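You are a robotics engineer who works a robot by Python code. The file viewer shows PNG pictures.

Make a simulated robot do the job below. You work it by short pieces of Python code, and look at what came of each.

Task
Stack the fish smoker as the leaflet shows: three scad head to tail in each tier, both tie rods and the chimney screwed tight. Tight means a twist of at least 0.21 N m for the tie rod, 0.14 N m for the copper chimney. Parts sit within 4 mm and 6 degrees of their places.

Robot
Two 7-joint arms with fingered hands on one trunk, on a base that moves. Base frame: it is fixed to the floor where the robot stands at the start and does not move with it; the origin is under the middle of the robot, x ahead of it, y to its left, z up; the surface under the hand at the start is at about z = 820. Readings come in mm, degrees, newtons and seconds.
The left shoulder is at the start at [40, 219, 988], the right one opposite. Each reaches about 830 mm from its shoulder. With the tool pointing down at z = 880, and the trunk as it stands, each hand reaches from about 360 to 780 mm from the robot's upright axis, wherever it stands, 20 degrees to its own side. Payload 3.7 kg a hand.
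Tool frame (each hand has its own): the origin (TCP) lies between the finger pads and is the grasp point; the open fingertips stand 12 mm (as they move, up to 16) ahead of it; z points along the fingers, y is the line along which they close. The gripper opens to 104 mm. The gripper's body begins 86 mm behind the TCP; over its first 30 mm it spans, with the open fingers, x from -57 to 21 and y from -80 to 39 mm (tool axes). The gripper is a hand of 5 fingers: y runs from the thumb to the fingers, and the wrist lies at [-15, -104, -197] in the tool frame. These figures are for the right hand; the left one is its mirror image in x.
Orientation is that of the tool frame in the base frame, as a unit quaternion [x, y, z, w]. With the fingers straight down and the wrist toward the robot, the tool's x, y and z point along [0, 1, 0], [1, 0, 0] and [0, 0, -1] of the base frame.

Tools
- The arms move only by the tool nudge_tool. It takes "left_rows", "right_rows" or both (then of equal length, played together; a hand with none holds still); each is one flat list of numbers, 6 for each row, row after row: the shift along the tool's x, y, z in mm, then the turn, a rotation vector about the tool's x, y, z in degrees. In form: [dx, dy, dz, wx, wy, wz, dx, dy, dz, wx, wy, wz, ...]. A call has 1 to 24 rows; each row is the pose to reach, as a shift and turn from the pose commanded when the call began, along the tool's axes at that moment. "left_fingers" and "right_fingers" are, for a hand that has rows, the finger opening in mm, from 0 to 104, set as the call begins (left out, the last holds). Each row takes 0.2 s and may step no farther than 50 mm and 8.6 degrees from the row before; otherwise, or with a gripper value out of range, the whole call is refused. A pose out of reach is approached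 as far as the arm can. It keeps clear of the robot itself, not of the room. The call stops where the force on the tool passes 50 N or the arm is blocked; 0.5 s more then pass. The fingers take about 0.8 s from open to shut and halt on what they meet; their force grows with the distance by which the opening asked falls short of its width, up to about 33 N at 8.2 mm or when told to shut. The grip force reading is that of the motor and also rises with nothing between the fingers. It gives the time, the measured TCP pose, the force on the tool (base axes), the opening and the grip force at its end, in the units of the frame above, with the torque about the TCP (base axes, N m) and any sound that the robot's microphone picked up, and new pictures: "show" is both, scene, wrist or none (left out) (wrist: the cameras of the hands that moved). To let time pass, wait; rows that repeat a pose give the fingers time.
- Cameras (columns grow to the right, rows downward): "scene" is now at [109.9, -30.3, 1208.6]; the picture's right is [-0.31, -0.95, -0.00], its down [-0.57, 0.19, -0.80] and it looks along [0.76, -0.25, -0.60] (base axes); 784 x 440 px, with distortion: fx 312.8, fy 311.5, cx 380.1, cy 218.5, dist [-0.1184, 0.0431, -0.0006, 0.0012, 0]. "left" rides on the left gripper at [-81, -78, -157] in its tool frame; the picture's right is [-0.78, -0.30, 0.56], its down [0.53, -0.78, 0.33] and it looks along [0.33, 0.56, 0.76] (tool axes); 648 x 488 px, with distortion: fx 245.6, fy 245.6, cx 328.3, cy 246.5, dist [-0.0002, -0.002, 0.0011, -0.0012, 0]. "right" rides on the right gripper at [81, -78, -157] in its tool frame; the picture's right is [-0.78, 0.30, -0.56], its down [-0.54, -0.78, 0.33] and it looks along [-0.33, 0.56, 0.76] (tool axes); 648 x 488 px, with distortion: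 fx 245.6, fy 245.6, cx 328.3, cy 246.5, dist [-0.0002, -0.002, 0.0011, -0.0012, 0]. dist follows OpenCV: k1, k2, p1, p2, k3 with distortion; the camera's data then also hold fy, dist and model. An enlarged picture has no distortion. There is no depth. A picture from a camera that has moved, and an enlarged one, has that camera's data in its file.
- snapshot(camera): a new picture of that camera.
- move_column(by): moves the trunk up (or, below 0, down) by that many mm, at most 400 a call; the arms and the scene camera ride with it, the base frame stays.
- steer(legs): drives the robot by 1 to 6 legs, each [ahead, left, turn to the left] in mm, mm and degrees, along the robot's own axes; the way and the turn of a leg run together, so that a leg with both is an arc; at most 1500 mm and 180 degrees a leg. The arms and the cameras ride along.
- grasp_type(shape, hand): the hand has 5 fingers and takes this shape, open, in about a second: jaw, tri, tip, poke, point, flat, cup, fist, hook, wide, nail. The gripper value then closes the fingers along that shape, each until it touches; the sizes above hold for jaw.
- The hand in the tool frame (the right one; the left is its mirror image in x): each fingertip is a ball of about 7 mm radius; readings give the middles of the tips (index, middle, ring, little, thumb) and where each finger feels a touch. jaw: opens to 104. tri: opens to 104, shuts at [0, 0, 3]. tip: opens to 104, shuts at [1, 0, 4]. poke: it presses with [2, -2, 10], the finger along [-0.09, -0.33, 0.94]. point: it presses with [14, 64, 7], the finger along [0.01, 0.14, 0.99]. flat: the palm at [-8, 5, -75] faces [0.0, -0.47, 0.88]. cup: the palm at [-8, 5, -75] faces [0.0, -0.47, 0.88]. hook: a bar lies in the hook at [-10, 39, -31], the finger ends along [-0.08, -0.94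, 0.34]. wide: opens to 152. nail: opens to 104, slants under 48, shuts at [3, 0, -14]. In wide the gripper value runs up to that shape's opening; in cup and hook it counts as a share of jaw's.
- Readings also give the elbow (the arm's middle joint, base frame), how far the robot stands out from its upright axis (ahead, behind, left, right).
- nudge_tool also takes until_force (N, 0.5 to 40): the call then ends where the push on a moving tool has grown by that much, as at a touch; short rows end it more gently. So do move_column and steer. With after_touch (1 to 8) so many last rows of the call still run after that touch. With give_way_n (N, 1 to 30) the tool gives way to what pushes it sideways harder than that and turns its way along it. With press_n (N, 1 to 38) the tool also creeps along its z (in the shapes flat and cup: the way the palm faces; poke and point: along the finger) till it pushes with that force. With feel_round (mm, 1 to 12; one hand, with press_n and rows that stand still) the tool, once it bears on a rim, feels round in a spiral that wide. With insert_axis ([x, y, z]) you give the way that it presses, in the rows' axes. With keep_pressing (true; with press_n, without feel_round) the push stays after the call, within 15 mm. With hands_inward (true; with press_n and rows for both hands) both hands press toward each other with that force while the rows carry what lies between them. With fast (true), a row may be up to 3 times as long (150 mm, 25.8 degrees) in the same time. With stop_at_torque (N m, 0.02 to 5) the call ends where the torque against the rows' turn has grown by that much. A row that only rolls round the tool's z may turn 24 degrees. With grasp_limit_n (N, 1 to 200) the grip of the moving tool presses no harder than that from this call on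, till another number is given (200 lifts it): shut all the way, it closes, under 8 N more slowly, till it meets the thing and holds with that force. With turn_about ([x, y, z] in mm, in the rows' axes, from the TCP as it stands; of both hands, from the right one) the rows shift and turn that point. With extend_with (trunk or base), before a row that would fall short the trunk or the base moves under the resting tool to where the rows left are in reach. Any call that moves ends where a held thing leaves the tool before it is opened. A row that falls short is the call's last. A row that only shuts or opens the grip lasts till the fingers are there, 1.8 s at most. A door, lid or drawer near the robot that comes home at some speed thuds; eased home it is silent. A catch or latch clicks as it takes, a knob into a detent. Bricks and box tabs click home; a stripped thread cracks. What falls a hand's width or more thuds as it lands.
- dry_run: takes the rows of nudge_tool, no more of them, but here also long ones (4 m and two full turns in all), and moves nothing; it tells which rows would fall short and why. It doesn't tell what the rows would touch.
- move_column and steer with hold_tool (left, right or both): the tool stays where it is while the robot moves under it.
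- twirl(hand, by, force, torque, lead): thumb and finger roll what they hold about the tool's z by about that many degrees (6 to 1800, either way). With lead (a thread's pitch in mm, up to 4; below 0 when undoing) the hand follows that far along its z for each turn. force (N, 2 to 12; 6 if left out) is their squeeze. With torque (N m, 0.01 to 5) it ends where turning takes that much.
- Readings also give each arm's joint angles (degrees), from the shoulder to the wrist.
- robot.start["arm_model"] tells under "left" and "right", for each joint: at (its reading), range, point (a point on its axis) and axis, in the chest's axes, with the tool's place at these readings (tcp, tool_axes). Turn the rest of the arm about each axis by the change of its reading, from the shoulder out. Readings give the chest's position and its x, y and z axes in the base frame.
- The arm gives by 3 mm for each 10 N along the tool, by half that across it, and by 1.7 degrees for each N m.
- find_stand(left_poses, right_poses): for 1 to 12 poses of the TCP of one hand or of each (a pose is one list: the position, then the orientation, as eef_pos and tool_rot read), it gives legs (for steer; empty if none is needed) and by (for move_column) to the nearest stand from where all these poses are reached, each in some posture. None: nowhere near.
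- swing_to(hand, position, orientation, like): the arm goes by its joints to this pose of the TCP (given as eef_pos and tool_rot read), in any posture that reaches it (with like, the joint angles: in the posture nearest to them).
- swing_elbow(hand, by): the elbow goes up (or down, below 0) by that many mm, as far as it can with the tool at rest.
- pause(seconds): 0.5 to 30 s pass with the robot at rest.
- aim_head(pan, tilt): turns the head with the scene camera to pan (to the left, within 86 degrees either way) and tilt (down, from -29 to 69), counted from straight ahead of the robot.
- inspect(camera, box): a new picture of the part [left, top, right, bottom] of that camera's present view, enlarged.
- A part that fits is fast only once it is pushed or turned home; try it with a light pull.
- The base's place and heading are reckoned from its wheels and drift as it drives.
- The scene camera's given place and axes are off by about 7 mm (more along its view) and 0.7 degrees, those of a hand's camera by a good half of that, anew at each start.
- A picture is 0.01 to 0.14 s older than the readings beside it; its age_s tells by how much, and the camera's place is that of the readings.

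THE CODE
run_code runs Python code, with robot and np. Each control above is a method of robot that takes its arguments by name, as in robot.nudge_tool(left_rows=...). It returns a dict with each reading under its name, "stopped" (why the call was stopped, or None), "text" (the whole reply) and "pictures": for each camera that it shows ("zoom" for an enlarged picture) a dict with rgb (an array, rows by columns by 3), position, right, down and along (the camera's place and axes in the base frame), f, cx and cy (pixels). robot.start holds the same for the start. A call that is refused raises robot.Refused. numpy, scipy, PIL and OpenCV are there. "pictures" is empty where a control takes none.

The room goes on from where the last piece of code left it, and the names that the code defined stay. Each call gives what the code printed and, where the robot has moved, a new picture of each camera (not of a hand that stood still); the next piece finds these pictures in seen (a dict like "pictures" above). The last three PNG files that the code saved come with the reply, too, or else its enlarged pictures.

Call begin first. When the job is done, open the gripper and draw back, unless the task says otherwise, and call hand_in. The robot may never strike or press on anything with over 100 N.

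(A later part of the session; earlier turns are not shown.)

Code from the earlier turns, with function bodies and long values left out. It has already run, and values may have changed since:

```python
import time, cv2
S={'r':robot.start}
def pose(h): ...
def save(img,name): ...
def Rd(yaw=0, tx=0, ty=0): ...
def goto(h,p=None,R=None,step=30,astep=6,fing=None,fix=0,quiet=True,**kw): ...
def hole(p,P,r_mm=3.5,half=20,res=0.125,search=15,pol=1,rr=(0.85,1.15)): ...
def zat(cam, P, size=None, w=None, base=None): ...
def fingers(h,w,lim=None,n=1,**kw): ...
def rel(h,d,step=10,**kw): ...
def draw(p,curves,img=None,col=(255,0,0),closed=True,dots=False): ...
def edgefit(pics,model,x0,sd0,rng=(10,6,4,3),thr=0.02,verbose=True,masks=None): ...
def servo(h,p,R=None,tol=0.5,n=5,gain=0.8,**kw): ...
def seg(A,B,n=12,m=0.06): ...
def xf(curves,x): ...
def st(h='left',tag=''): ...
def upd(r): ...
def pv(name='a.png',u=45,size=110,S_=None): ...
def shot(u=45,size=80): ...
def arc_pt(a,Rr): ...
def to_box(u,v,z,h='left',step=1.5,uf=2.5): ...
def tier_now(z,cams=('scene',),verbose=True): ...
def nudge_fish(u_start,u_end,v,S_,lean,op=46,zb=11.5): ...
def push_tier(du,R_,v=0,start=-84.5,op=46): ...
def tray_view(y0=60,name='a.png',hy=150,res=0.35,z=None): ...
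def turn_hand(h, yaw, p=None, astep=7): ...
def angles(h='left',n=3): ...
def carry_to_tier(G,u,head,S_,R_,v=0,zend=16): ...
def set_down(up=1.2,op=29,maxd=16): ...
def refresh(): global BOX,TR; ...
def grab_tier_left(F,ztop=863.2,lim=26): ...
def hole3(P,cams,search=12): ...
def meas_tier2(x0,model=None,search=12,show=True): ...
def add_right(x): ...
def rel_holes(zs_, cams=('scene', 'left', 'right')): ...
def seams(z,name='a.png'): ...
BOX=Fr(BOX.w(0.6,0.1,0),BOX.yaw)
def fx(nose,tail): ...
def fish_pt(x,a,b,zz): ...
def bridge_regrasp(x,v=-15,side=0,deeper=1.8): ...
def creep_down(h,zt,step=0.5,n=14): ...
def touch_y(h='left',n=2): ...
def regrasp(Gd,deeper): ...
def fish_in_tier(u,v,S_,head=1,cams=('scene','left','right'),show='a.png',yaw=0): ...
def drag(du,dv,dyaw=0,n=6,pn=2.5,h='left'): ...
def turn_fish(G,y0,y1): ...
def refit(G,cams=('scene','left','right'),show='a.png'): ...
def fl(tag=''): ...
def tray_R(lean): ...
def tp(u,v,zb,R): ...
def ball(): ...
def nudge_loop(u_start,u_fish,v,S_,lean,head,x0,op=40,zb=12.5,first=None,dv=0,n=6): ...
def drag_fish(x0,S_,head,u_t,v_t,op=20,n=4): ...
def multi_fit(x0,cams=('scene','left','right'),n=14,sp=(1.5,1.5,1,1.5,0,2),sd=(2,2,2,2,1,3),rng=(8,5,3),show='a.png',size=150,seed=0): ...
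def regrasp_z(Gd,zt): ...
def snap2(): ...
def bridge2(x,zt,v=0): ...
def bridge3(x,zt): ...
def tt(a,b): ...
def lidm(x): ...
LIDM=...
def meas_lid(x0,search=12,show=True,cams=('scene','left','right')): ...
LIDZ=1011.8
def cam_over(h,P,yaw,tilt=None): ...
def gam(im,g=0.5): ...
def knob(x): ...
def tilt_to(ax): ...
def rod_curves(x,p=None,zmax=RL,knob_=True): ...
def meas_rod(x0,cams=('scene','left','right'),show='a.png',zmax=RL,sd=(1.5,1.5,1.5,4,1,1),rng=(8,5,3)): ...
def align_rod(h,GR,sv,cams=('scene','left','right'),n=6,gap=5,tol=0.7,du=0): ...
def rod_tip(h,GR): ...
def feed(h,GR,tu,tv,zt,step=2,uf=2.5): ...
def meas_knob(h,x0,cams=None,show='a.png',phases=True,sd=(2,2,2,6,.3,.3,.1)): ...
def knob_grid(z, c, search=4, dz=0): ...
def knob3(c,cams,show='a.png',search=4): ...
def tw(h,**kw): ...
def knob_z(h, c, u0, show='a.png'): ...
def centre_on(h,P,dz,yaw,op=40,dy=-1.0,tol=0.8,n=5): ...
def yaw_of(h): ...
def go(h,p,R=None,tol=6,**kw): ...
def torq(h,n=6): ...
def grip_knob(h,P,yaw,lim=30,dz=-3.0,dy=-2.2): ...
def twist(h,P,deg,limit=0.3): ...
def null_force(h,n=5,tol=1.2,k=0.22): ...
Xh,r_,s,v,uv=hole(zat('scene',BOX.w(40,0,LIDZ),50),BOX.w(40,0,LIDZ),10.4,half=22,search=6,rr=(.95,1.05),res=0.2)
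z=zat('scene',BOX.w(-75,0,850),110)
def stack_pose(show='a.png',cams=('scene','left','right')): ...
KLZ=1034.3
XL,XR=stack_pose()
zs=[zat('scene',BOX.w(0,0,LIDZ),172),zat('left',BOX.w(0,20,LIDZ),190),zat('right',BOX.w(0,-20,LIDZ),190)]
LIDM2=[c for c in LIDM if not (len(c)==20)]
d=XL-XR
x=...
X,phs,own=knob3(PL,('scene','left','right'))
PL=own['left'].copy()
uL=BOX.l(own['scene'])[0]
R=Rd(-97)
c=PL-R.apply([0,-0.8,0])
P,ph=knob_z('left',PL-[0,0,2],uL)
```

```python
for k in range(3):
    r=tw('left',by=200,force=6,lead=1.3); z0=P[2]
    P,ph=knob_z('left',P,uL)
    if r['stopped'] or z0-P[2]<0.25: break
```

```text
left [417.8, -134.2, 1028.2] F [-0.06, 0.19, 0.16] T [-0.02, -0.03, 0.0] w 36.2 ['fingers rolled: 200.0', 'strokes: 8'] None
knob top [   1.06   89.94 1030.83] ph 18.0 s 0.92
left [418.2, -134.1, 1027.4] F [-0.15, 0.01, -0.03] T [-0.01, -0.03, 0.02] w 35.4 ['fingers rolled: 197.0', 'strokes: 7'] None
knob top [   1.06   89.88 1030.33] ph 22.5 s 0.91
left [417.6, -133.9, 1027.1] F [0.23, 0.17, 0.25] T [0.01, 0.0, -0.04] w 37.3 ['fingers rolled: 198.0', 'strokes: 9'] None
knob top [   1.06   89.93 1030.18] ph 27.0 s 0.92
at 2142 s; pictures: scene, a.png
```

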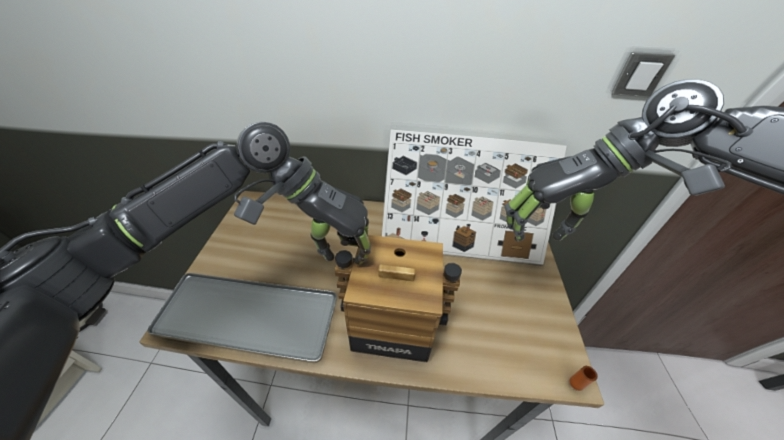

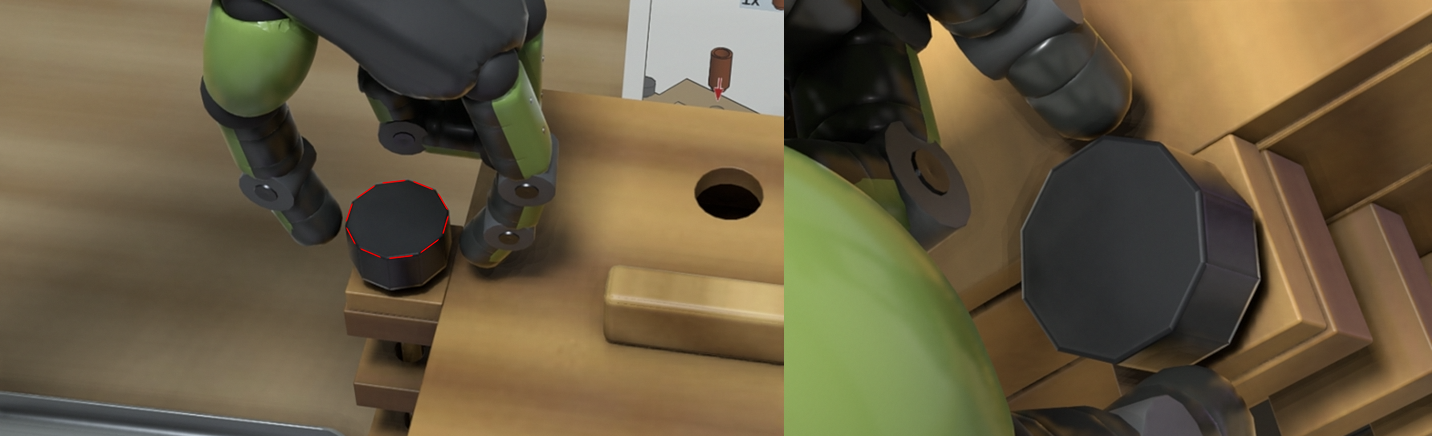

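```python
r=upd(robot.pause(seconds=0.5)); print(r['text'])
P,ph=knob_z('left',P,uL)
print([n for n in ('twist','torq','null_force','grip_knob','knob3','knob_z','centre_on','go','tw') if n in globals()])
```

```text
time_s: 2142.5
left_eef_pos: [417.5, -134.0, 1027.1]
left_tool_rot: [0.998, -0.064, 0.001, -0.001]
left_wrist_force: [-0.4, 0.0, 0.3]
left_mean force: [0.39, -0.54, -0.34]
left_wrist_torque: [0.04, -0.01, 0.0]
left_gripper_width: 38.5
left_finger_force: 0.0
left_shape: tip
left_fingertips: [[-0.9, 23.7, 2.8], [8.8, -3.9, -46.3], [24.5, -7.5, -56.1], [36.5, -8.5, -62.4], [0.1, -25.8, 4.1]]
left_joint angles: [71.5, 33.6, -64.4, 93.7, 99.7, -77.7, -42.3]
left_elbow: [263.7, 189.6, 1152.4]
right_eef_pos: [409.4, -442.1, 1099.0]
right_tool_rot: [0.057, 0.998, 0.002, -0.001]
right_wrist_force: [0.5, -0.7, 0.1]
right_mean force: [-0.24, -0.19, -0.53]
right_wrist_torque: [0.01, 0.01, -0.01]
right_gripper_width: 47.2
right_finger_force: 0.1
right_shape: tri
right_fingertips: [[9.9, 29.8, 3.4], [-9.1, 30.1, 3.8], [-25.6, -7.5, -55.4], [-36.0, -8.2, -62.3], [1.6, -31.1, 2.7]]
right_joint angles: [107.5, 64.0, -100.9, 96.9, -52.3, 70.8, 125.1]
right_elbow: [151.1, -687.9, 1275.8]
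trunk travel left (down, up): [-468.0, 3.0]
robot x, y, heading: [-36.7, -192.7, 0.4]
stands out: [540.0, 290.0, 455.0, 565.0]
chest position: [-35.3, -193.3, 1230.7]
chest axes: [[1.0, 0.0043, -0.0028], [-0.0043, 1.0, 0.0009], [0.0028, -0.0009, 1.0]]
head pan, tilt: [0.0, 42.1]
knob top [   1.06   89.95 1030.2 ] ph 27.0 s 0.92
['twist', 'torq', 'null_force', 'grip_knob', 'knob3', 'knob_z', 'centre_on', 'go', 'tw']
at 2143 s; pictures: scene, a.png
```

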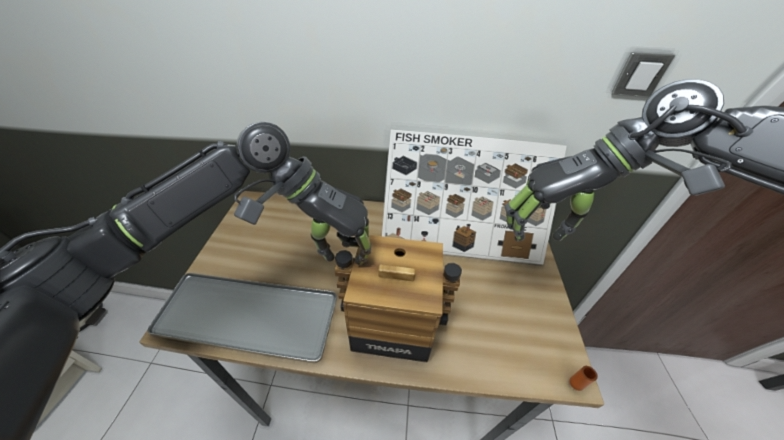

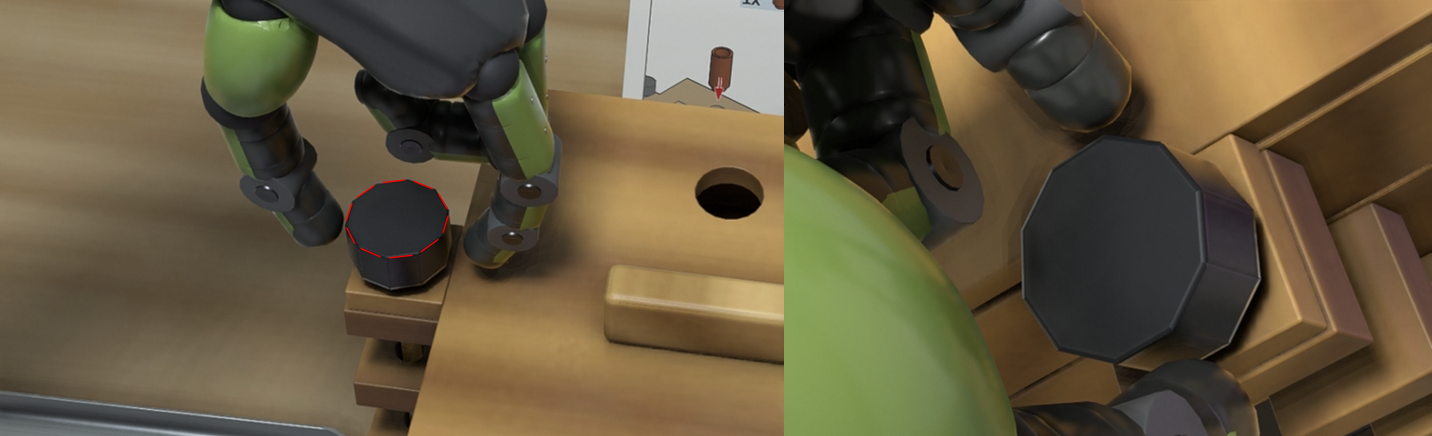

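```python
def axis_torque(h,P,n=4):
    T,F,s=torq(h,n); r_=np.array(P)-pose(h)[0]; return T[2]-(r_[0]*F[1]-r_[1]*F[0])/1000,F,T
def pinch_knob(h,P,yaw,lims=(8,16,24),dz=-3.0,dy=-0.8):
    R=Rd(yaw); fingers(h,44); p=pose(h)[0]
    if p[2]<P[2]+14: rel(h,[0,0,P[2]+16-p[2]],step=5,until_force=3)
    go(h,np.array(P)+[0,0,17],R,astep=6); upd(robot.pause(seconds=0.5))
    X,ph,s=knob_grid(zat(h,P,55),np.array(P,float),5); print(' own',BOX.l(X),ph,'%.2f'%s)
    yaw=yaw+((ph+18-yaw+18)%36-18); R=Rd(yaw); c=X-R.apply([0,dy,0])
    go(h,c+[0,0,3],R,step=3,astep=2,until_force=3); servo(h,c+[0,0,dz],R,tol=0.8,n=5,until_force=3)
    for lim in lims:
        upd(robot.nudge_tool(**{h+'_rows':[0.]*6*4,h+'_fingers':0},grasp_limit_n=lim)); null_force(h,n=3,tol=1.5)
    st(h,'closed'); return X,ph
def turn_step(h,P,deg,F=None):
    p,R=pose(h); a=R.inv().apply(np.array(P)-p); a[2]=0
    d=np.zeros(3) if F is None or np.linalg.norm(F)<1.0 else R.inv().apply(np.clip(F*0.2,-1,1))
    n=int(np.ceil(abs(deg)/1.5)) or 1; rows=[float(x) for k in range(1,n+1) for x in (*(d*k/n),0,0,deg*k/n)]
    upd(robot.nudge_tool(**{h+'_rows':rows},turn_about=[float(x) for x in a],stop_at_torque=0.2))
    Ta,F,T=axis_torque(h,P); r=S['r']
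    print('yaw %.1f'%yaw_of(h),'T %.3f'%Ta,'(raw %.3f)'%T[2],'F',np.round(F,1),'gf',r[h+'_finger_force'],'tips',[r[h+'_fingertips'][i][:2] for i in (0,4)],r['stopped'] or ''); return Ta,F
def phase(h,P,show=None):
    z=zat(h,P,55); X,ph,s=knob_grid(z,np.array(P,float),4); print('   knob',BOX.l(X),'phase',ph,'%.2f'%s)
    if show: save(draw(z,knob(np.r_[X,ph,0,0,14.9]),closed=False),show)
    return ph
PL=np.array([*P[:2],1030.2])
PL,ph0=pinch_knob('left',PL,-27)
Ta,F,T=axis_torque('left',PL); print(Ta,F); phase('left',PL)
for k in range(10):
    Ta,F=turn_step('left',PL,4,F)
    if Ta>0.17 or np.linalg.norm(F)>5: break
    if k%3==2: phase('left',PL)
phase('left',PL,'a.png')
```

```text
left w 45.2 gf 0.1 F [-0.6, 0.2, 0.3] p [417.5, -134.0, 1027.1] tips [[0.1, 30.0, 4.4], [8.8, -3.9, -46.3], [24.7, -7.4, -55.2], [36.5, -8.5, -62.4], [-0.2, -30.0, 3.1]] [] None
 own [   1.64   89.14 1030.2 ] 28.5 1.32
left servo n=4 err [ 1.69  0.54 -1.3 ] ang 0.31
  F [-0.1 -0.6  0.3] T [ 0.    0.03 -0.01] [ 422.3 -132.3 1025.9]
  F [-0.9 -0.3 -0.2] T [-0.01 -0.02  0.03] [ 422.2 -132.2 1025.9]
  F [-1.6 -0.2 -0.1] T [-0.02 -0.01  0.  ] [ 422.1 -132.2 1025.9]
  F [-0.9 -0.1  0.3] T [ 0.   -0.01 -0.01] [ 422.  -132.2 1025.9]
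closed t=2163.2 p [422.0, -132.2, 1025.9] w 21.0 gf 23.8 F [-0.85, 0.07, 0.29] tips [[0.2, 15.1, 4.2], [8.1, -3.0, -57.5], [0.5, -21.2, 3.4]] touch [[0.2, 12.9, 4.4], None, [-0.3, -17.4, 2.3]] 
-0.0078398531426394 [-1.33 -0.25  0.1 ]
   knob [   1.9    88.44 1030.2 ] phase 30.0 1.06
yaw -29.3 T 0.083 (raw 0.083) F [-0.8  0.1  0.4] gf 24.2 tips [[0.2, 17.1], [-1.4, -21.1]] 
yaw -33.3 T 0.111 (raw 0.113) F [-1.  -0.8  0.2] gf 24.4 tips [[0.2, 17.1], [-0.2, -20.4]] 
yaw -37.4 T 0.123 (raw 0.125) F [-1.4 -0.8 -0.2] gf 24.1 tips [[0.2, 17.1], [-0.2, -20.4]] 
   knob [   2.14   88.93 1030.2 ] phase 16.5 1.04
yaw -41.3 T 0.125 (raw 0.128) F [-0.9 -0.9  0.2] gf 23.7 tips [[0.2, 17.1], [0.7, -20.8]] 
yaw -45.2 T 0.135 (raw 0.135) F [-0.5 -0.2 -0.4] gf 23.5 tips [[0.2, 17.1], [0.7, -20.8]] 
yaw -49.3 T 0.135 (raw 0.135) F [ 2.4 -0.7 -0.2] gf 24.3 tips [[0.2, 17.1], [0.7, -20.8]] 
   knob [   0.73   89.36 1030.2 ] phase 6.0 1.04
yaw -53.2 T 0.139 (raw 0.138) F [-0.6  1.9  0.2] gf 24.0 tips [[0.2, 17.1], [0.7, -20.8]] 
yaw -57.1 T 0.142 (raw 0.143) F [-0.6 -0.3  0.1] gf 23.7 tips [[0.2, 17.1], [0.9, -21.2]] 
yaw -61.1 T 0.142 (raw 0.143) F [-0.8 -0.1  0. ] gf 23.6 tips [[0.2, 17.1], [0.9, -21.2]] 
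   knob [  -0.24   88.64 1030.2 ] phase 33.0 0.97
yaw -65.2 T 0.172 (raw 0.173) F [-0.7 -0.5 -0. ] gf 23.9 tips [[0.2, 17.1], [0.5, -20.2]] 
   knob [   2.83   89.46 1030.2 ] phase 28.5 0.99
at 2186 s; pictures: scene, left, a.png
```

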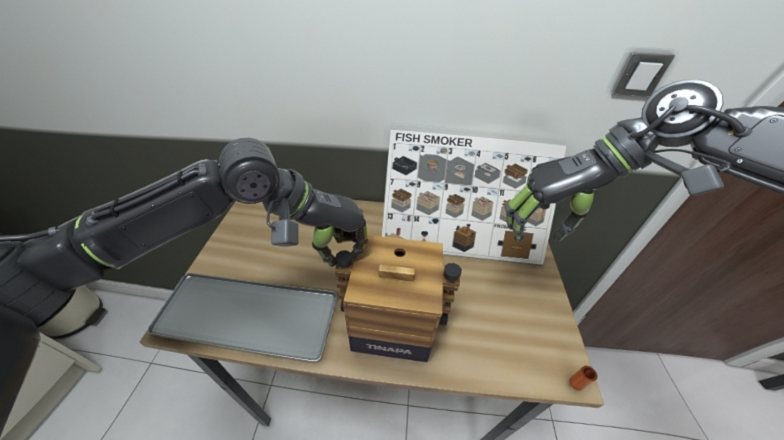

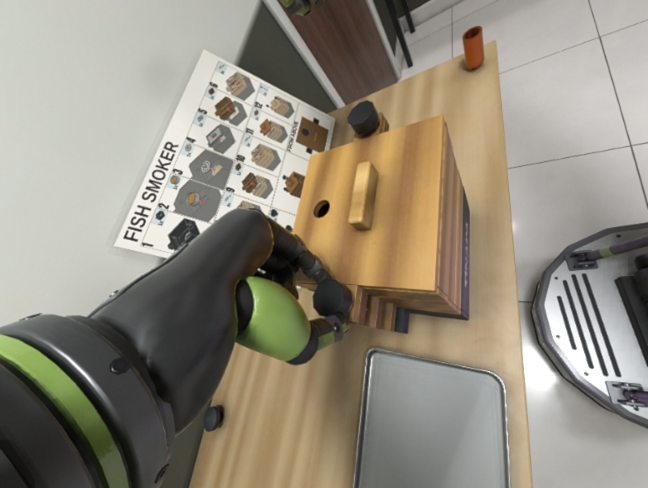

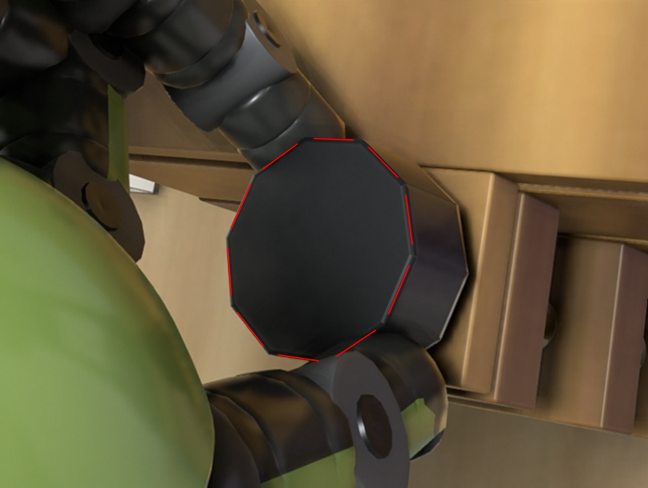

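```python
for k in range(14):
    Ta,F=turn_step('left',PL,6,F)
    if Ta>0.265 or np.linalg.norm(F)>5: break
    if k%3==2: phase('left',PL)
print(axis_torque('left',PL,10)); phase('left',PL,'a.png'); print(S['r']['left_joint angles'])
```

```text
yaw -71.2 T 0.179 (raw 0.180) F [-0.5 -0.8  0.6] gf 24.4 tips [[0.2, 17.1], [0.5, -20.2]] 
yaw -77.3 T 0.172 (raw 0.170) F [ 2.  -0.4  2.8] gf 23.7 tips [[0.2, 17.1], [1.8, -21.3]] 
yaw -83.2 T 0.154 (raw 0.158) F [-2.6  0.3  2.7] gf 23.7 tips [[0.2, 17.1], [0.8, -20.9]] 
   knob [   0.17   88.99 1030.2 ] phase 10.5 0.84
yaw -89.1 T 0.166 (raw 0.168) F [-1.  -0.1 -0.1] gf 24.1 tips [[0.2, 17.1], [0.8, -20.9]] 
yaw -94.9 T 0.192 (raw 0.193) F [-1.5  1.6 -0.2] gf 23.8 tips [[0.2, 17.1], [0.8, -20.9]] 
yaw -101.4 T 0.176 (raw 0.175) F [ 2.1  1.8 -0.2] gf 24.1 tips [[-0.8, 16.9], [1.4, -21.9]] 
   knob [   0.79   88.91 1030.2 ] phase 27.0 0.77
yaw -107.1 T 0.174 (raw 0.173) F [ 2.6  0.1 -0.7] gf 24.6 tips [[-0.8, 16.9], [1.3, -21.2]] 
yaw -112.8 T 0.163 (raw 0.163) F [-0.2 -2.6 -0.2] gf 24.1 tips [[0.2, 16.7], [0.3, -20.4]] 
yaw -119.2 T 0.187 (raw 0.188) F [ 1.2 -2.2  0. ] gf 24.7 tips [[-1.4, 16.8], [-0.6, -20.0]] 
   knob [   1.53   89.   1030.2 ] phase 16.5 0.76
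yaw -125.0 T 0.210 (raw 0.210) F [ 1.8 -2.2  0.2] gf 24.1 tips [[0.0, 16.6], [0.1, -20.0]] 
yaw -131.2 T 0.186 (raw 0.175) F [ 4.3 -0.5 -0. ] gf 23.8 tips [[0.0, 16.6], [1.3, -21.9]] 
yaw -137.2 T 0.152 (raw 0.145) F [ 2.2  0.  -0. ] gf 24.1 tips [[0.1, 15.9], [1.3, -20.8]] 
   knob [   1.9    88.44 1030.2 ] phase 3.0 0.78
yaw -143.1 T 0.216 (raw 0.215) F [ 0.4 -0.6 -0. ] gf 23.9 tips [[-0.4, 17.3], [-1.1, -21.5]] 
yaw -149.0 T 0.259 (raw 0.255) F [ 1.  -2.9 -2.7] gf 24.1 tips [[-0.4, 17.3], [1.4, -21.0]] 
(np.float64(0.24563899762351019), array([ 0.92, -3.1 , -2.77]), array([-0.03,  0.03,  0.24]))
   knob [   1.13   87.29 1030.2 ] phase 22.5 0.73
[78.6, 17.9, -71.1, 68.6, 111.6, -104.8, -93.4]
at 2223 s; pictures: scene, left, a.png
```

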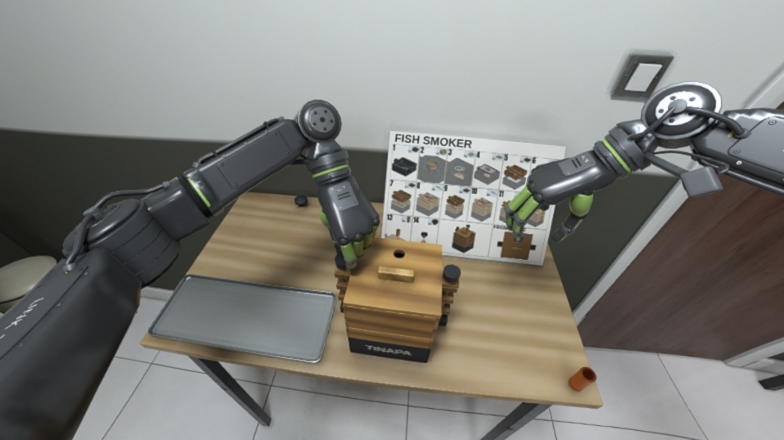

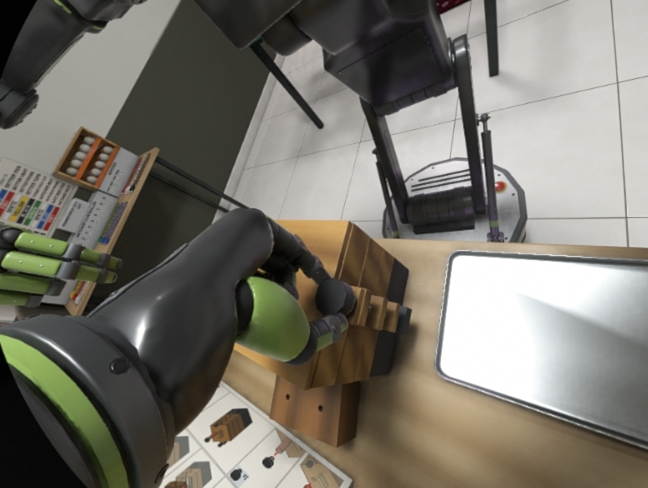

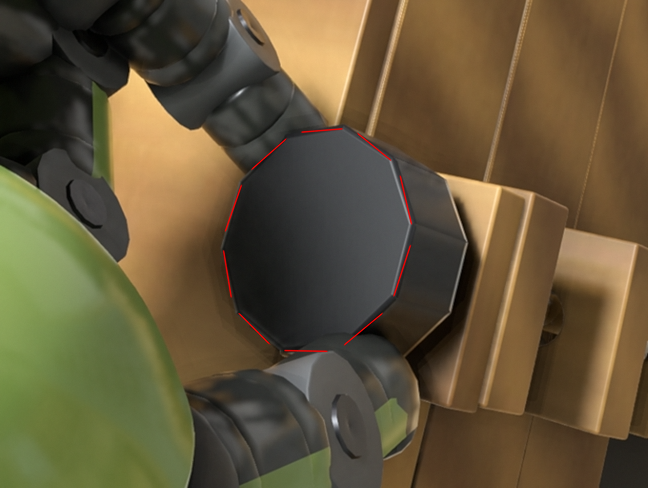

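```python
fingers('left',44); rel('left',[0,0,30],step=5,until_force=3)
go('left',pose('left')[0]+[0,0,20],Rd(-100)); go('left',BOX.w(-10,170,1130),Rd(-97),step=15)
upd(robot.grasp_type(shape='tip',hand='right')); upd(robot.aim_head(pan=-10,tilt=42))
PR=BOX.w(-4,-94.3,1030.0)
go('right',PR+[0,0,55],Rd(110),fing=44); go('right',PR+[0,0,45],Rd(160)); print(S['r']['right_joint angles'])
PR,ph0=pinch_knob('right',PR,160)
Ta,F,T=axis_torque('right',PR); print(Ta,F); phase('right',PR)
for k in range(22):
    Ta,F=turn_step('right',PR,5,F)
    if Ta>0.25 or np.linalg.norm(F)>5.5: break
    if k%3==2: phase('right',PR)
phase('right',PR,'a.png'); print(S['r']['right_joint angles'])
```

```text
left w 44.1 gf 0.0 F [-0.5, 1.0, 0.8] p [419.2, -135.2, 1027.1] tips [[-0.3, 28.7, 3.5], [9.6, -4.4, -46.8], [25.1, -7.1, -56.4], [35.5, -9.5, -62.9], [-0.3, -29.7, 3.3]] [] None
[98.2, 28.8, -95.5, 79.0, -47.6, 101.7, 73.4]
right w 43.1 gf 0.0 F [0.7, 0.5, -0.2] p [390.9, -313.7, 1076.5] tips [[-0.1, 29.2, 3.9], [-8.3, -2.9, -47.4], [-25.6, -7.5, -55.4], [-37.3, -7.9, -61.1], [-0.6, -29.4, 2.9]] [] None
 own [  -4.72  -94.36 1030.  ] 21.0 1.28
right at [ 389.9 -314.8 1035.6] err [-0.51 -1.43  2.6 ] ang 0.43 q [94.2, 33.3, -96.8, 82.9, -49.2, 91.2, 81.7] F [-0.3, 1.0, 0.5]
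right servo n=4 err [-2.31 -1.13  0.2 ] ang 0.21
  F [ 2.1 -0.5 -0.4] T [-0.01  0.   -0.02] [ 389.3 -315.6 1026.3]
  F [ 1.1  0.9 -0.2] T [ 0.01  0.01 -0.02] [ 389.5 -315.8 1026.2]
  F [-0.1  0.2  0.6] T [0.   0.   0.03] [ 389.7 -316.  1026.1]
  F [ 0.4 -0.3 -0.4] T [0.01 0.   0.01] [ 389.7 -314.1 1026.3]
closed t=2257.3 p [389.7, -314.1, 1026.3] w 19.6 gf 23.8 F [-0.08, -0.28, 0.58] tips [[0.4, 16.7, 4.4], [-7.6, -1.5, -59.2], [1.0, -20.6, 3.5]] touch [[0.6, 13.3, 4.3], None, [1.5, -16.9, 3.3]] 
-0.007947535980611898 [0.   0.33 0.17]
   knob [  -4.55  -94.32 1030.  ] phase 22.5 1.04
yaw 142.3 T 0.086 (raw 0.085) F [-0.7 -1.1  0. ] gf 23.4 tips [[0.4, 16.7], [-0.4, -21.1]] 
yaw 137.3 T 0.149 (raw 0.145) F [ 1.6 -0.2 -0. ] gf 24.0 tips [[0.4, 16.7], [4.1, -20.1]] 
yaw 132.2 T 0.147 (raw 0.150) F [-3.8 -2.2  0.1] gf 24.1 tips [[0.4, 16.7], [1.5, -21.2]] 
   knob [  -4.77  -93.74 1030.  ] phase 21.0 0.99
yaw 127.3 T 0.183 (raw 0.190) F [-4.  -2.5  0.2] gf 23.9 tips [[1.9, 15.9], [-0.2, -20.9]] 
Traceback (most recent call last):
  File "code241", line 10, in <module>
    Ta,F=turn_step('right',PR,5,F)
         ~~~~~~~~~^^^^^^^^^^^^^^^^
  File "code239", line 18, in turn_step
    upd(robot.nudge_tool(**{h+'_rows':rows},turn_about=[float(x) for x in a],stop_at_torque=0.2))
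    ~~~^^^^^^^^^^^^^^^^^^^^^^^^^^^^^^^^^^^^^^^^^^^^^^^^^^^^^^^^^^^^^^^^^^^^^^^^^^^^^^^^^^^^^^^^^^
  File "code74", line 5, in upd
    if r.get('stopped') and 'left the tool' in r['stopped']: raise Slip(r['stopped'])
                                                             ^^^^^^^^^^^^^^^^^^^^^^^^
Slip: stopped in row 4 (right hand): the held thing left the tool; the commanded pose is now the measured one
at 2270 s; pictures: scene, right, left, 3778_zoom.png, 3806_zoom.png, 3823_zoom.png
```

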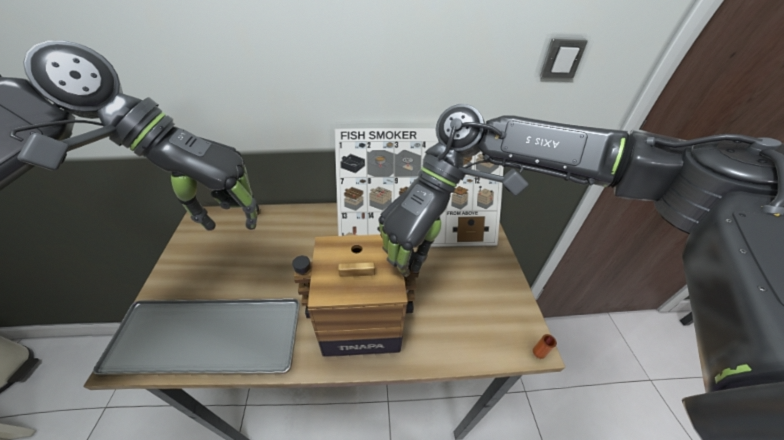

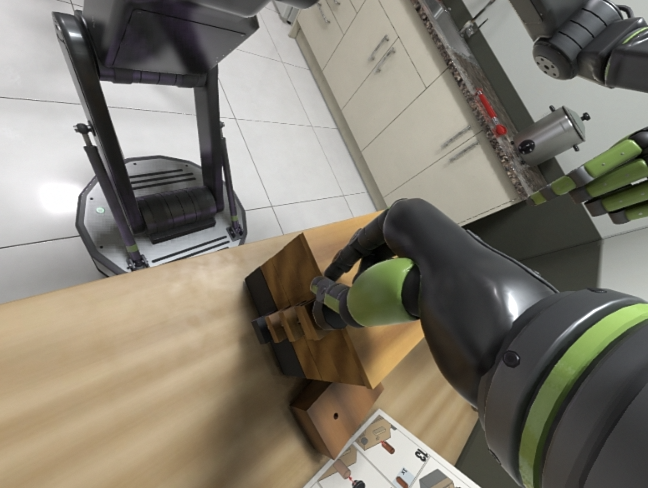

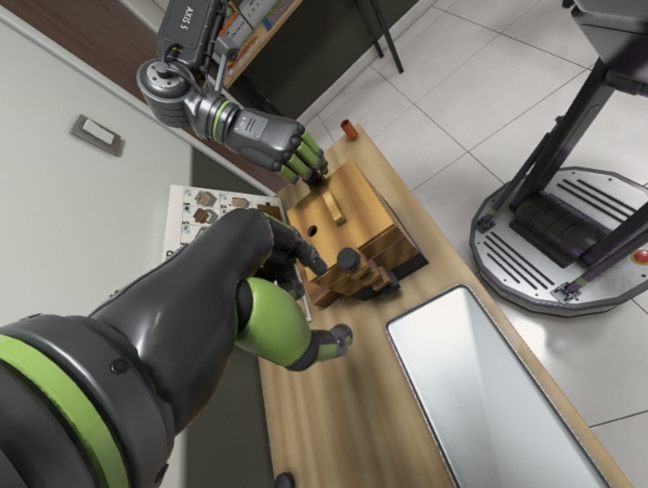

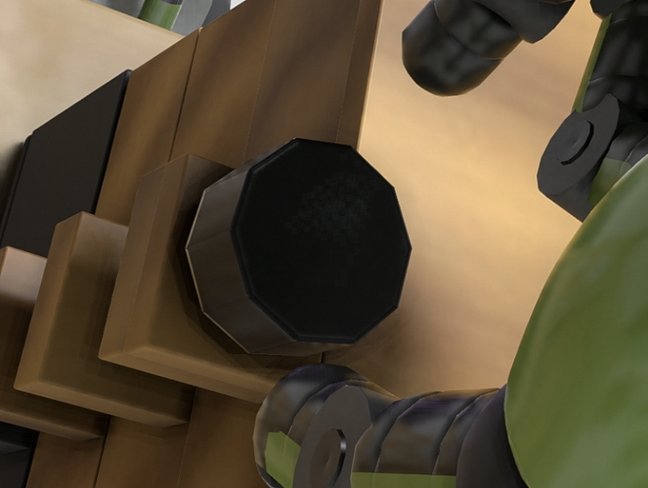

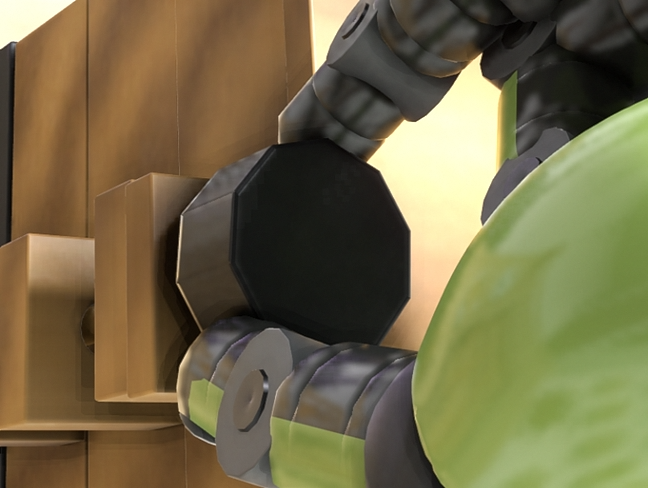

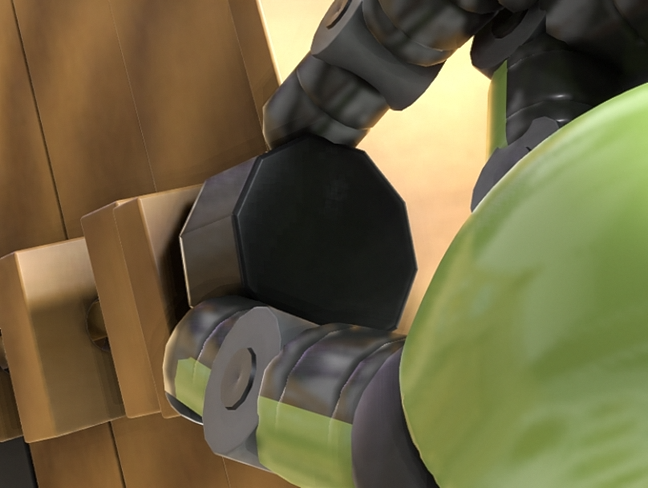

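```python
r=robot.pause(seconds=0.5)
print(r['text'])
import inspect as _i
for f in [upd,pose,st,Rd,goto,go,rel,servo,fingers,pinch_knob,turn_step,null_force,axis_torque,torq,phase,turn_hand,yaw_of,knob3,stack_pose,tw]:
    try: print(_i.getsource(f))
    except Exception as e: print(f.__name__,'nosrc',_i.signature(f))
```

```text
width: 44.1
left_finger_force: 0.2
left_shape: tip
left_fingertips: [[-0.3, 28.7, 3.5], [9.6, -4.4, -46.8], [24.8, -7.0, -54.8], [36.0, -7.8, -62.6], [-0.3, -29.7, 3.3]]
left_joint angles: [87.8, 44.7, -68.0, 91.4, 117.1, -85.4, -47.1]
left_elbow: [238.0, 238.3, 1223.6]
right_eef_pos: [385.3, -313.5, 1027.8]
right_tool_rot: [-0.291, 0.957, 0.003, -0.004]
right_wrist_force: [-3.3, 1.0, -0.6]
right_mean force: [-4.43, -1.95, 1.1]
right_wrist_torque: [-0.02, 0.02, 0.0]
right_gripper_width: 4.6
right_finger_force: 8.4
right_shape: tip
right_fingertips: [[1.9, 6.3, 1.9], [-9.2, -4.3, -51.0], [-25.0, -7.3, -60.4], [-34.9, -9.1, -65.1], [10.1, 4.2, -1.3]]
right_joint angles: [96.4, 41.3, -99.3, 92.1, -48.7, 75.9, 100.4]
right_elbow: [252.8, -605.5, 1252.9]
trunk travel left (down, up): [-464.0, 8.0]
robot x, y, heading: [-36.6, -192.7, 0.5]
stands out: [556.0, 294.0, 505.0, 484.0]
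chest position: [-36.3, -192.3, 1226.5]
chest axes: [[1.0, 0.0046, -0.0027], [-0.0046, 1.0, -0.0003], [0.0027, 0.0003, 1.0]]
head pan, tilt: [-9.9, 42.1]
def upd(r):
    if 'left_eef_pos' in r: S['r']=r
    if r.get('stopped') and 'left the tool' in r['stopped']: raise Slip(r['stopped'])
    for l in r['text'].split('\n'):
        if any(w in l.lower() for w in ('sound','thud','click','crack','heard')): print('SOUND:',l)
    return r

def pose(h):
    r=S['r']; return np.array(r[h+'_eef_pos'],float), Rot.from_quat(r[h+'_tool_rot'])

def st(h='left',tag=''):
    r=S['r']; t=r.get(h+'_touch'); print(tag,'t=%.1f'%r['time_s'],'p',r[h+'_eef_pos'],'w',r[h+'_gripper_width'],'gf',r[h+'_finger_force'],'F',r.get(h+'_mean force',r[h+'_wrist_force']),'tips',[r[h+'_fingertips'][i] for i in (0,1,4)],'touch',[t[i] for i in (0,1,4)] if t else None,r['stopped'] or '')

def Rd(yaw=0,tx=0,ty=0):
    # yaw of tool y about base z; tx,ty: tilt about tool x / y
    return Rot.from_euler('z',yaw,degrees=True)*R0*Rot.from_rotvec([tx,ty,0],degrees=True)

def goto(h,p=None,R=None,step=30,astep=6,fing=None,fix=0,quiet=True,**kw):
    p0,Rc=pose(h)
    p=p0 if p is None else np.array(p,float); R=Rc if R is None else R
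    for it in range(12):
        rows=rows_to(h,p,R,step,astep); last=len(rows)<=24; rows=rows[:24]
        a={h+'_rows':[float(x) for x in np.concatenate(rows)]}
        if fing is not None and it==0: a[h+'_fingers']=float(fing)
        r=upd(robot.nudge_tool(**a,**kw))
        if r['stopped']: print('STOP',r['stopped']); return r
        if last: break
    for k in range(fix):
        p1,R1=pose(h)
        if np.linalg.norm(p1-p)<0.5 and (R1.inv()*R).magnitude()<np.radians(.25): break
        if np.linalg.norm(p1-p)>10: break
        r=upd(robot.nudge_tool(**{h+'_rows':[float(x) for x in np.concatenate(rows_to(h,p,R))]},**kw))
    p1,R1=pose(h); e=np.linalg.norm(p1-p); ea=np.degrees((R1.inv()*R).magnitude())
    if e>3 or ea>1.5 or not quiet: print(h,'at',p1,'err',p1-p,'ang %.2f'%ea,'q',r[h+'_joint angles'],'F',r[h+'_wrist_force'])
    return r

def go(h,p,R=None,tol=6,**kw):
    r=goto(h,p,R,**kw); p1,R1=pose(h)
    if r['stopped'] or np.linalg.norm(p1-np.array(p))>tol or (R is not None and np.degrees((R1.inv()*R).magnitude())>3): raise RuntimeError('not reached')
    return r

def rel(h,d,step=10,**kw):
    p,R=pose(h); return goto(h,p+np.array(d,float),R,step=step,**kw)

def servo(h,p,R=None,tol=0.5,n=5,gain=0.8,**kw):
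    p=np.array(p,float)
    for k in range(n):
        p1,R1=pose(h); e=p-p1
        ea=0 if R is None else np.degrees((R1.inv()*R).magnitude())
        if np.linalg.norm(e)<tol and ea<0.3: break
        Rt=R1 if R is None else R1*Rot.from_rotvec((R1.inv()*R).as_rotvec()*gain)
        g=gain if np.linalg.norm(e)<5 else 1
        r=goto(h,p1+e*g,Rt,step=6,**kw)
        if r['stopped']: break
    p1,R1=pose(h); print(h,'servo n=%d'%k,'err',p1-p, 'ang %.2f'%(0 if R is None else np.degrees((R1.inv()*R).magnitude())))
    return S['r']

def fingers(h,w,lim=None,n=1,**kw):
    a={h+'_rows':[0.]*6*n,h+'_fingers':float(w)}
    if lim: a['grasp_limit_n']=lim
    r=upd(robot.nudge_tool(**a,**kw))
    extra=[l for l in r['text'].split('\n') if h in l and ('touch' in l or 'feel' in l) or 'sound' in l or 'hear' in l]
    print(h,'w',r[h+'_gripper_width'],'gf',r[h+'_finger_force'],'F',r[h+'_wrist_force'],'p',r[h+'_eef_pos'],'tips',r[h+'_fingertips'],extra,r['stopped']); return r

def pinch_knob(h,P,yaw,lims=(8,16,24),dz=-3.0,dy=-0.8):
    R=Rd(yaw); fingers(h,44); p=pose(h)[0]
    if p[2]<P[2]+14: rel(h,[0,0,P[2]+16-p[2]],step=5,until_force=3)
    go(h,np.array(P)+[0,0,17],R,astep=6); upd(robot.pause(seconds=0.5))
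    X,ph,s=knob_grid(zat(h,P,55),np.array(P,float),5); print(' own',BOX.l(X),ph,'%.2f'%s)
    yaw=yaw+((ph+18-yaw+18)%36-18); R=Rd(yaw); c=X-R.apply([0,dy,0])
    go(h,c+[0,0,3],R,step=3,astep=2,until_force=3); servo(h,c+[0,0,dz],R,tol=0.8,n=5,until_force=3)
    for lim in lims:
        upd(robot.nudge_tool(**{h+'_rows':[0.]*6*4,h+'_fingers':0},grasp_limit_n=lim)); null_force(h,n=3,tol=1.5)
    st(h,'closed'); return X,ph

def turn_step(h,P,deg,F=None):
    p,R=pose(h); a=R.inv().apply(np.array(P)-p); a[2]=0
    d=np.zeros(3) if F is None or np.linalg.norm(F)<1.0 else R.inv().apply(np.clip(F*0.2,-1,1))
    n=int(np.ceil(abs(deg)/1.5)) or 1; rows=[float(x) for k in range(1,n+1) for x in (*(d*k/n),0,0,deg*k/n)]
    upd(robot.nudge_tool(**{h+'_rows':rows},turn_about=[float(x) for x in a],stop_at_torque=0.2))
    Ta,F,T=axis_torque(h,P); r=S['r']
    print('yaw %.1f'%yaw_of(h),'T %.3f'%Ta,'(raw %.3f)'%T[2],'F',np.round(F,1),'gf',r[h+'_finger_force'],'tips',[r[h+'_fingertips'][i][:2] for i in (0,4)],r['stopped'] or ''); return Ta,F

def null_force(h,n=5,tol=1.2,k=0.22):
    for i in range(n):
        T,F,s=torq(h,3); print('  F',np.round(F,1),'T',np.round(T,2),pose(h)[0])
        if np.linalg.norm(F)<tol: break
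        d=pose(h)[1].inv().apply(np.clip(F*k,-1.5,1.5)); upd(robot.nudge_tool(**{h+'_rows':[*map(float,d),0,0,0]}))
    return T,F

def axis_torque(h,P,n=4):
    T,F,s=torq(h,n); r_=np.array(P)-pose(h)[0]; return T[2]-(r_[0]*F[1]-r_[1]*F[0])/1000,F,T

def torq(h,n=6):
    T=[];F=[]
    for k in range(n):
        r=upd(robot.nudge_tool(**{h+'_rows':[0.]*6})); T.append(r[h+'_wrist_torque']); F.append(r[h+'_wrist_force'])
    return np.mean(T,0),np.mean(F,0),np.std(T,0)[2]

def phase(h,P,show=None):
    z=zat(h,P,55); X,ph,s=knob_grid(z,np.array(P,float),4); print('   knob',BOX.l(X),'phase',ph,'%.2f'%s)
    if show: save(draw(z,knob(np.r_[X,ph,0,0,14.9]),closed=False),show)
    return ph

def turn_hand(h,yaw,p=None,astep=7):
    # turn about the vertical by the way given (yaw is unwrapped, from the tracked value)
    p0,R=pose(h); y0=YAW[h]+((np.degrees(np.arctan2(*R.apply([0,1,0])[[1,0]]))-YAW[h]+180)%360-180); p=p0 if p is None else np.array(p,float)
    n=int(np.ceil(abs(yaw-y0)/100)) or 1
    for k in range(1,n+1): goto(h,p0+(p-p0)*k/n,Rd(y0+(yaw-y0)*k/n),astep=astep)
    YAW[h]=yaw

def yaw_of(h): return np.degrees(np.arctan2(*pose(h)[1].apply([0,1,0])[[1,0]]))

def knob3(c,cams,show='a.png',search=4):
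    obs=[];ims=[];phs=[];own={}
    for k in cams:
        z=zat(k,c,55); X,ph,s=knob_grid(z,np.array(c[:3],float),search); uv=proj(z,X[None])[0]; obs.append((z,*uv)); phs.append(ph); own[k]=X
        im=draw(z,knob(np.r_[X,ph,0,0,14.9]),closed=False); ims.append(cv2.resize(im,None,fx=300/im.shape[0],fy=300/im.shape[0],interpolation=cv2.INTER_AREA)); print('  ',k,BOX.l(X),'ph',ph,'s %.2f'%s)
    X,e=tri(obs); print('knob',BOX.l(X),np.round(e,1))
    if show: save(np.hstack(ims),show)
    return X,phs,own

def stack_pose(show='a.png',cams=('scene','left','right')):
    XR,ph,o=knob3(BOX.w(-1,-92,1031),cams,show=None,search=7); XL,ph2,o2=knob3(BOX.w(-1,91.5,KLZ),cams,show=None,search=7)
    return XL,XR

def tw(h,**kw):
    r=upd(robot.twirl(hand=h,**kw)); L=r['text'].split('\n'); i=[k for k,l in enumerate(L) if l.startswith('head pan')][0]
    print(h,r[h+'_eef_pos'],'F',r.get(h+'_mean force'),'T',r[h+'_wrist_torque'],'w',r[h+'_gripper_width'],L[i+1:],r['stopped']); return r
at 2270 s; pictures: scene, right
```

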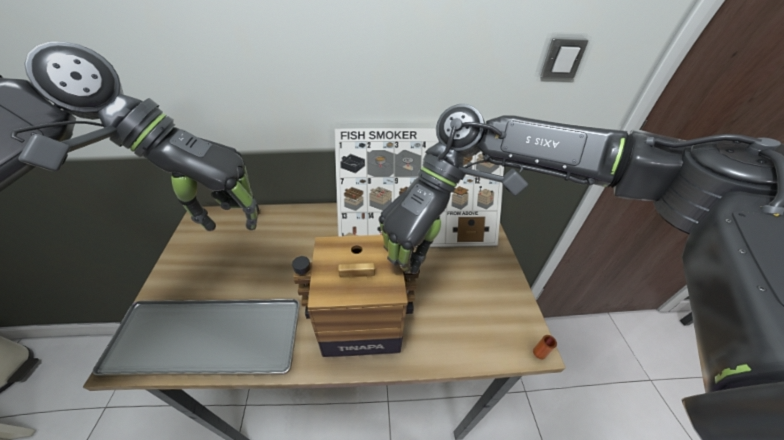

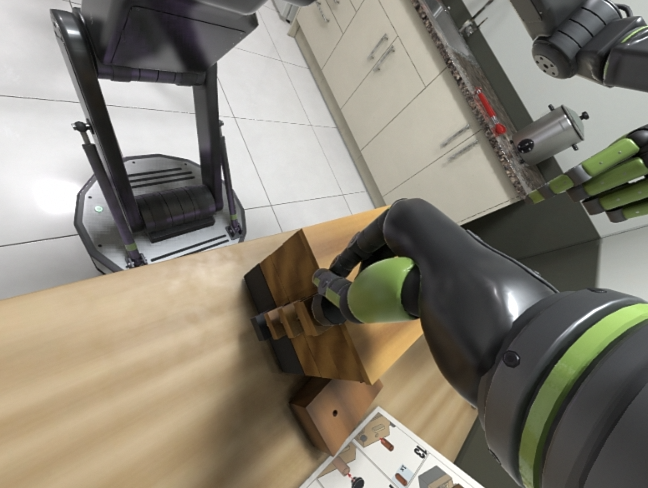

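```python
upd(r)
p,R=pose('right'); print(p,yaw_of('right'),'knob in tool',R.inv().apply(PR-p),'F tool',R.inv().apply(r['right_mean force']))
z1=zat('scene',PR,70); z2=zat('right',PR,70); z3=zat('left',PR,70)
ims=[cv2.resize(z['rgb'],None,fx=400/z['rgb'].shape[0],fy=400/z['rgb'].shape[0],interpolation=cv2.INTER_AREA) for z in (z1,z2,z3)]
save(np.hstack(ims),'a.png')
```

```text
[ 385.3 -313.5 1027.8] 123.82507053354787 knob in tool [-4.62 -3.45 -2.26] F tool [ 4.77  0.85 -1.06]
at 2270 s; pictures: a.png
```

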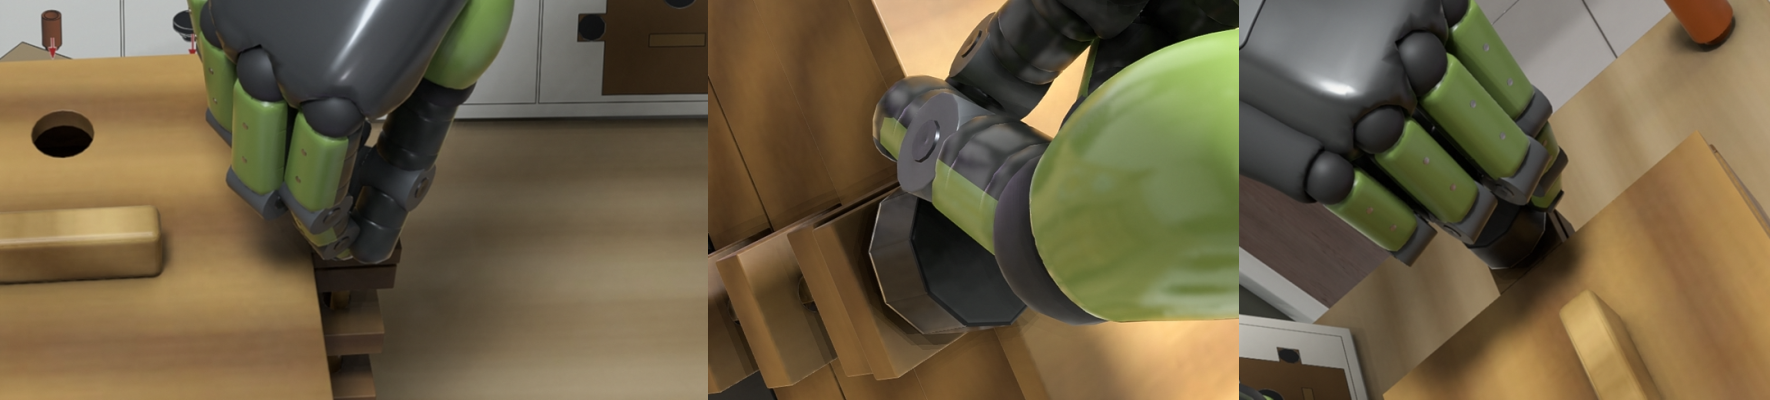

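```python
p,R=pose('right')
goto('right',p+R.apply([3,0.5,0])+[0,0,2],R,step=2); st('right')
rel('right',[0,0,22],step=5,until_force=6); st('right')
fingers('right',44,lim=200)
go('right',BOX.w(-10,-170,1120),Rd(110)); upd(robot.pause(seconds=0.5))
XL,XR=stack_pose(cams=('scene','left','right'))
```

```text
t=2271.4 p [382.1, -314.0, 1028.2] w 0.0 gf 24.0 F [-2.0, 1.1, 0.2] tips [[2.6, 3.5, 3.9], [-9.2, -4.3, -51.0], [10.6, 2.5, 1.0]] touch None 
right at [ 382.9 -317.1 1052.2] err [ 0.8 -3.1  2. ] ang 0.11 q [98.7, 41.8, -98.2, 92.7, -47.4, 78.0, 102.0] F [-0.1, 0.5, 0.2]
 t=2273.2 p [382.9, -317.1, 1052.2] w 0.0 gf 23.8 F [-0.1, 0.5, 0.2] tips [[1.3, 2.4, 2.7], [-8.9, -2.0, -59.6], [10.7, 3.9, 0.9]] touch None 
right w 42.0 gf 0.1 F [0.4, 0.1, -0.6] p [382.9, -317.2, 1052.0] tips [[0.0, 28.9, 4.2], [-9.1, -3.5, -47.4], [-25.2, -6.9, -55.1], [-35.9, -8.2, -62.0], [0.4, -29.6, 3.0]] [] None
   scene [   2.   -96.6 1031. ] ph 22.5 s 0.95
   left [   2.62  -94.26 1031.  ] ph 22.5 s 0.95
   right [   2.97  -95.88 1031.  ] ph 25.5 s 0.99
knob [   2.94  -96.02 1030.19] [0.8 0.4 0.6]
   scene [  -4.03   85.57 1034.3 ] ph 31.5 s 0.83
   left [  -1.99   89.89 1034.3 ] ph 30.0 s 0.80
   right [  -7.13   87.46 1034.3 ] ph 33.0 s 0.32
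knob [  -4.05   87.8  1033.61] [2.1 2.8 3. ]
at 2277 s; pictures: scene, right, 3851_zoom.png, 3853_zoom.png, 3855_zoom.png
```

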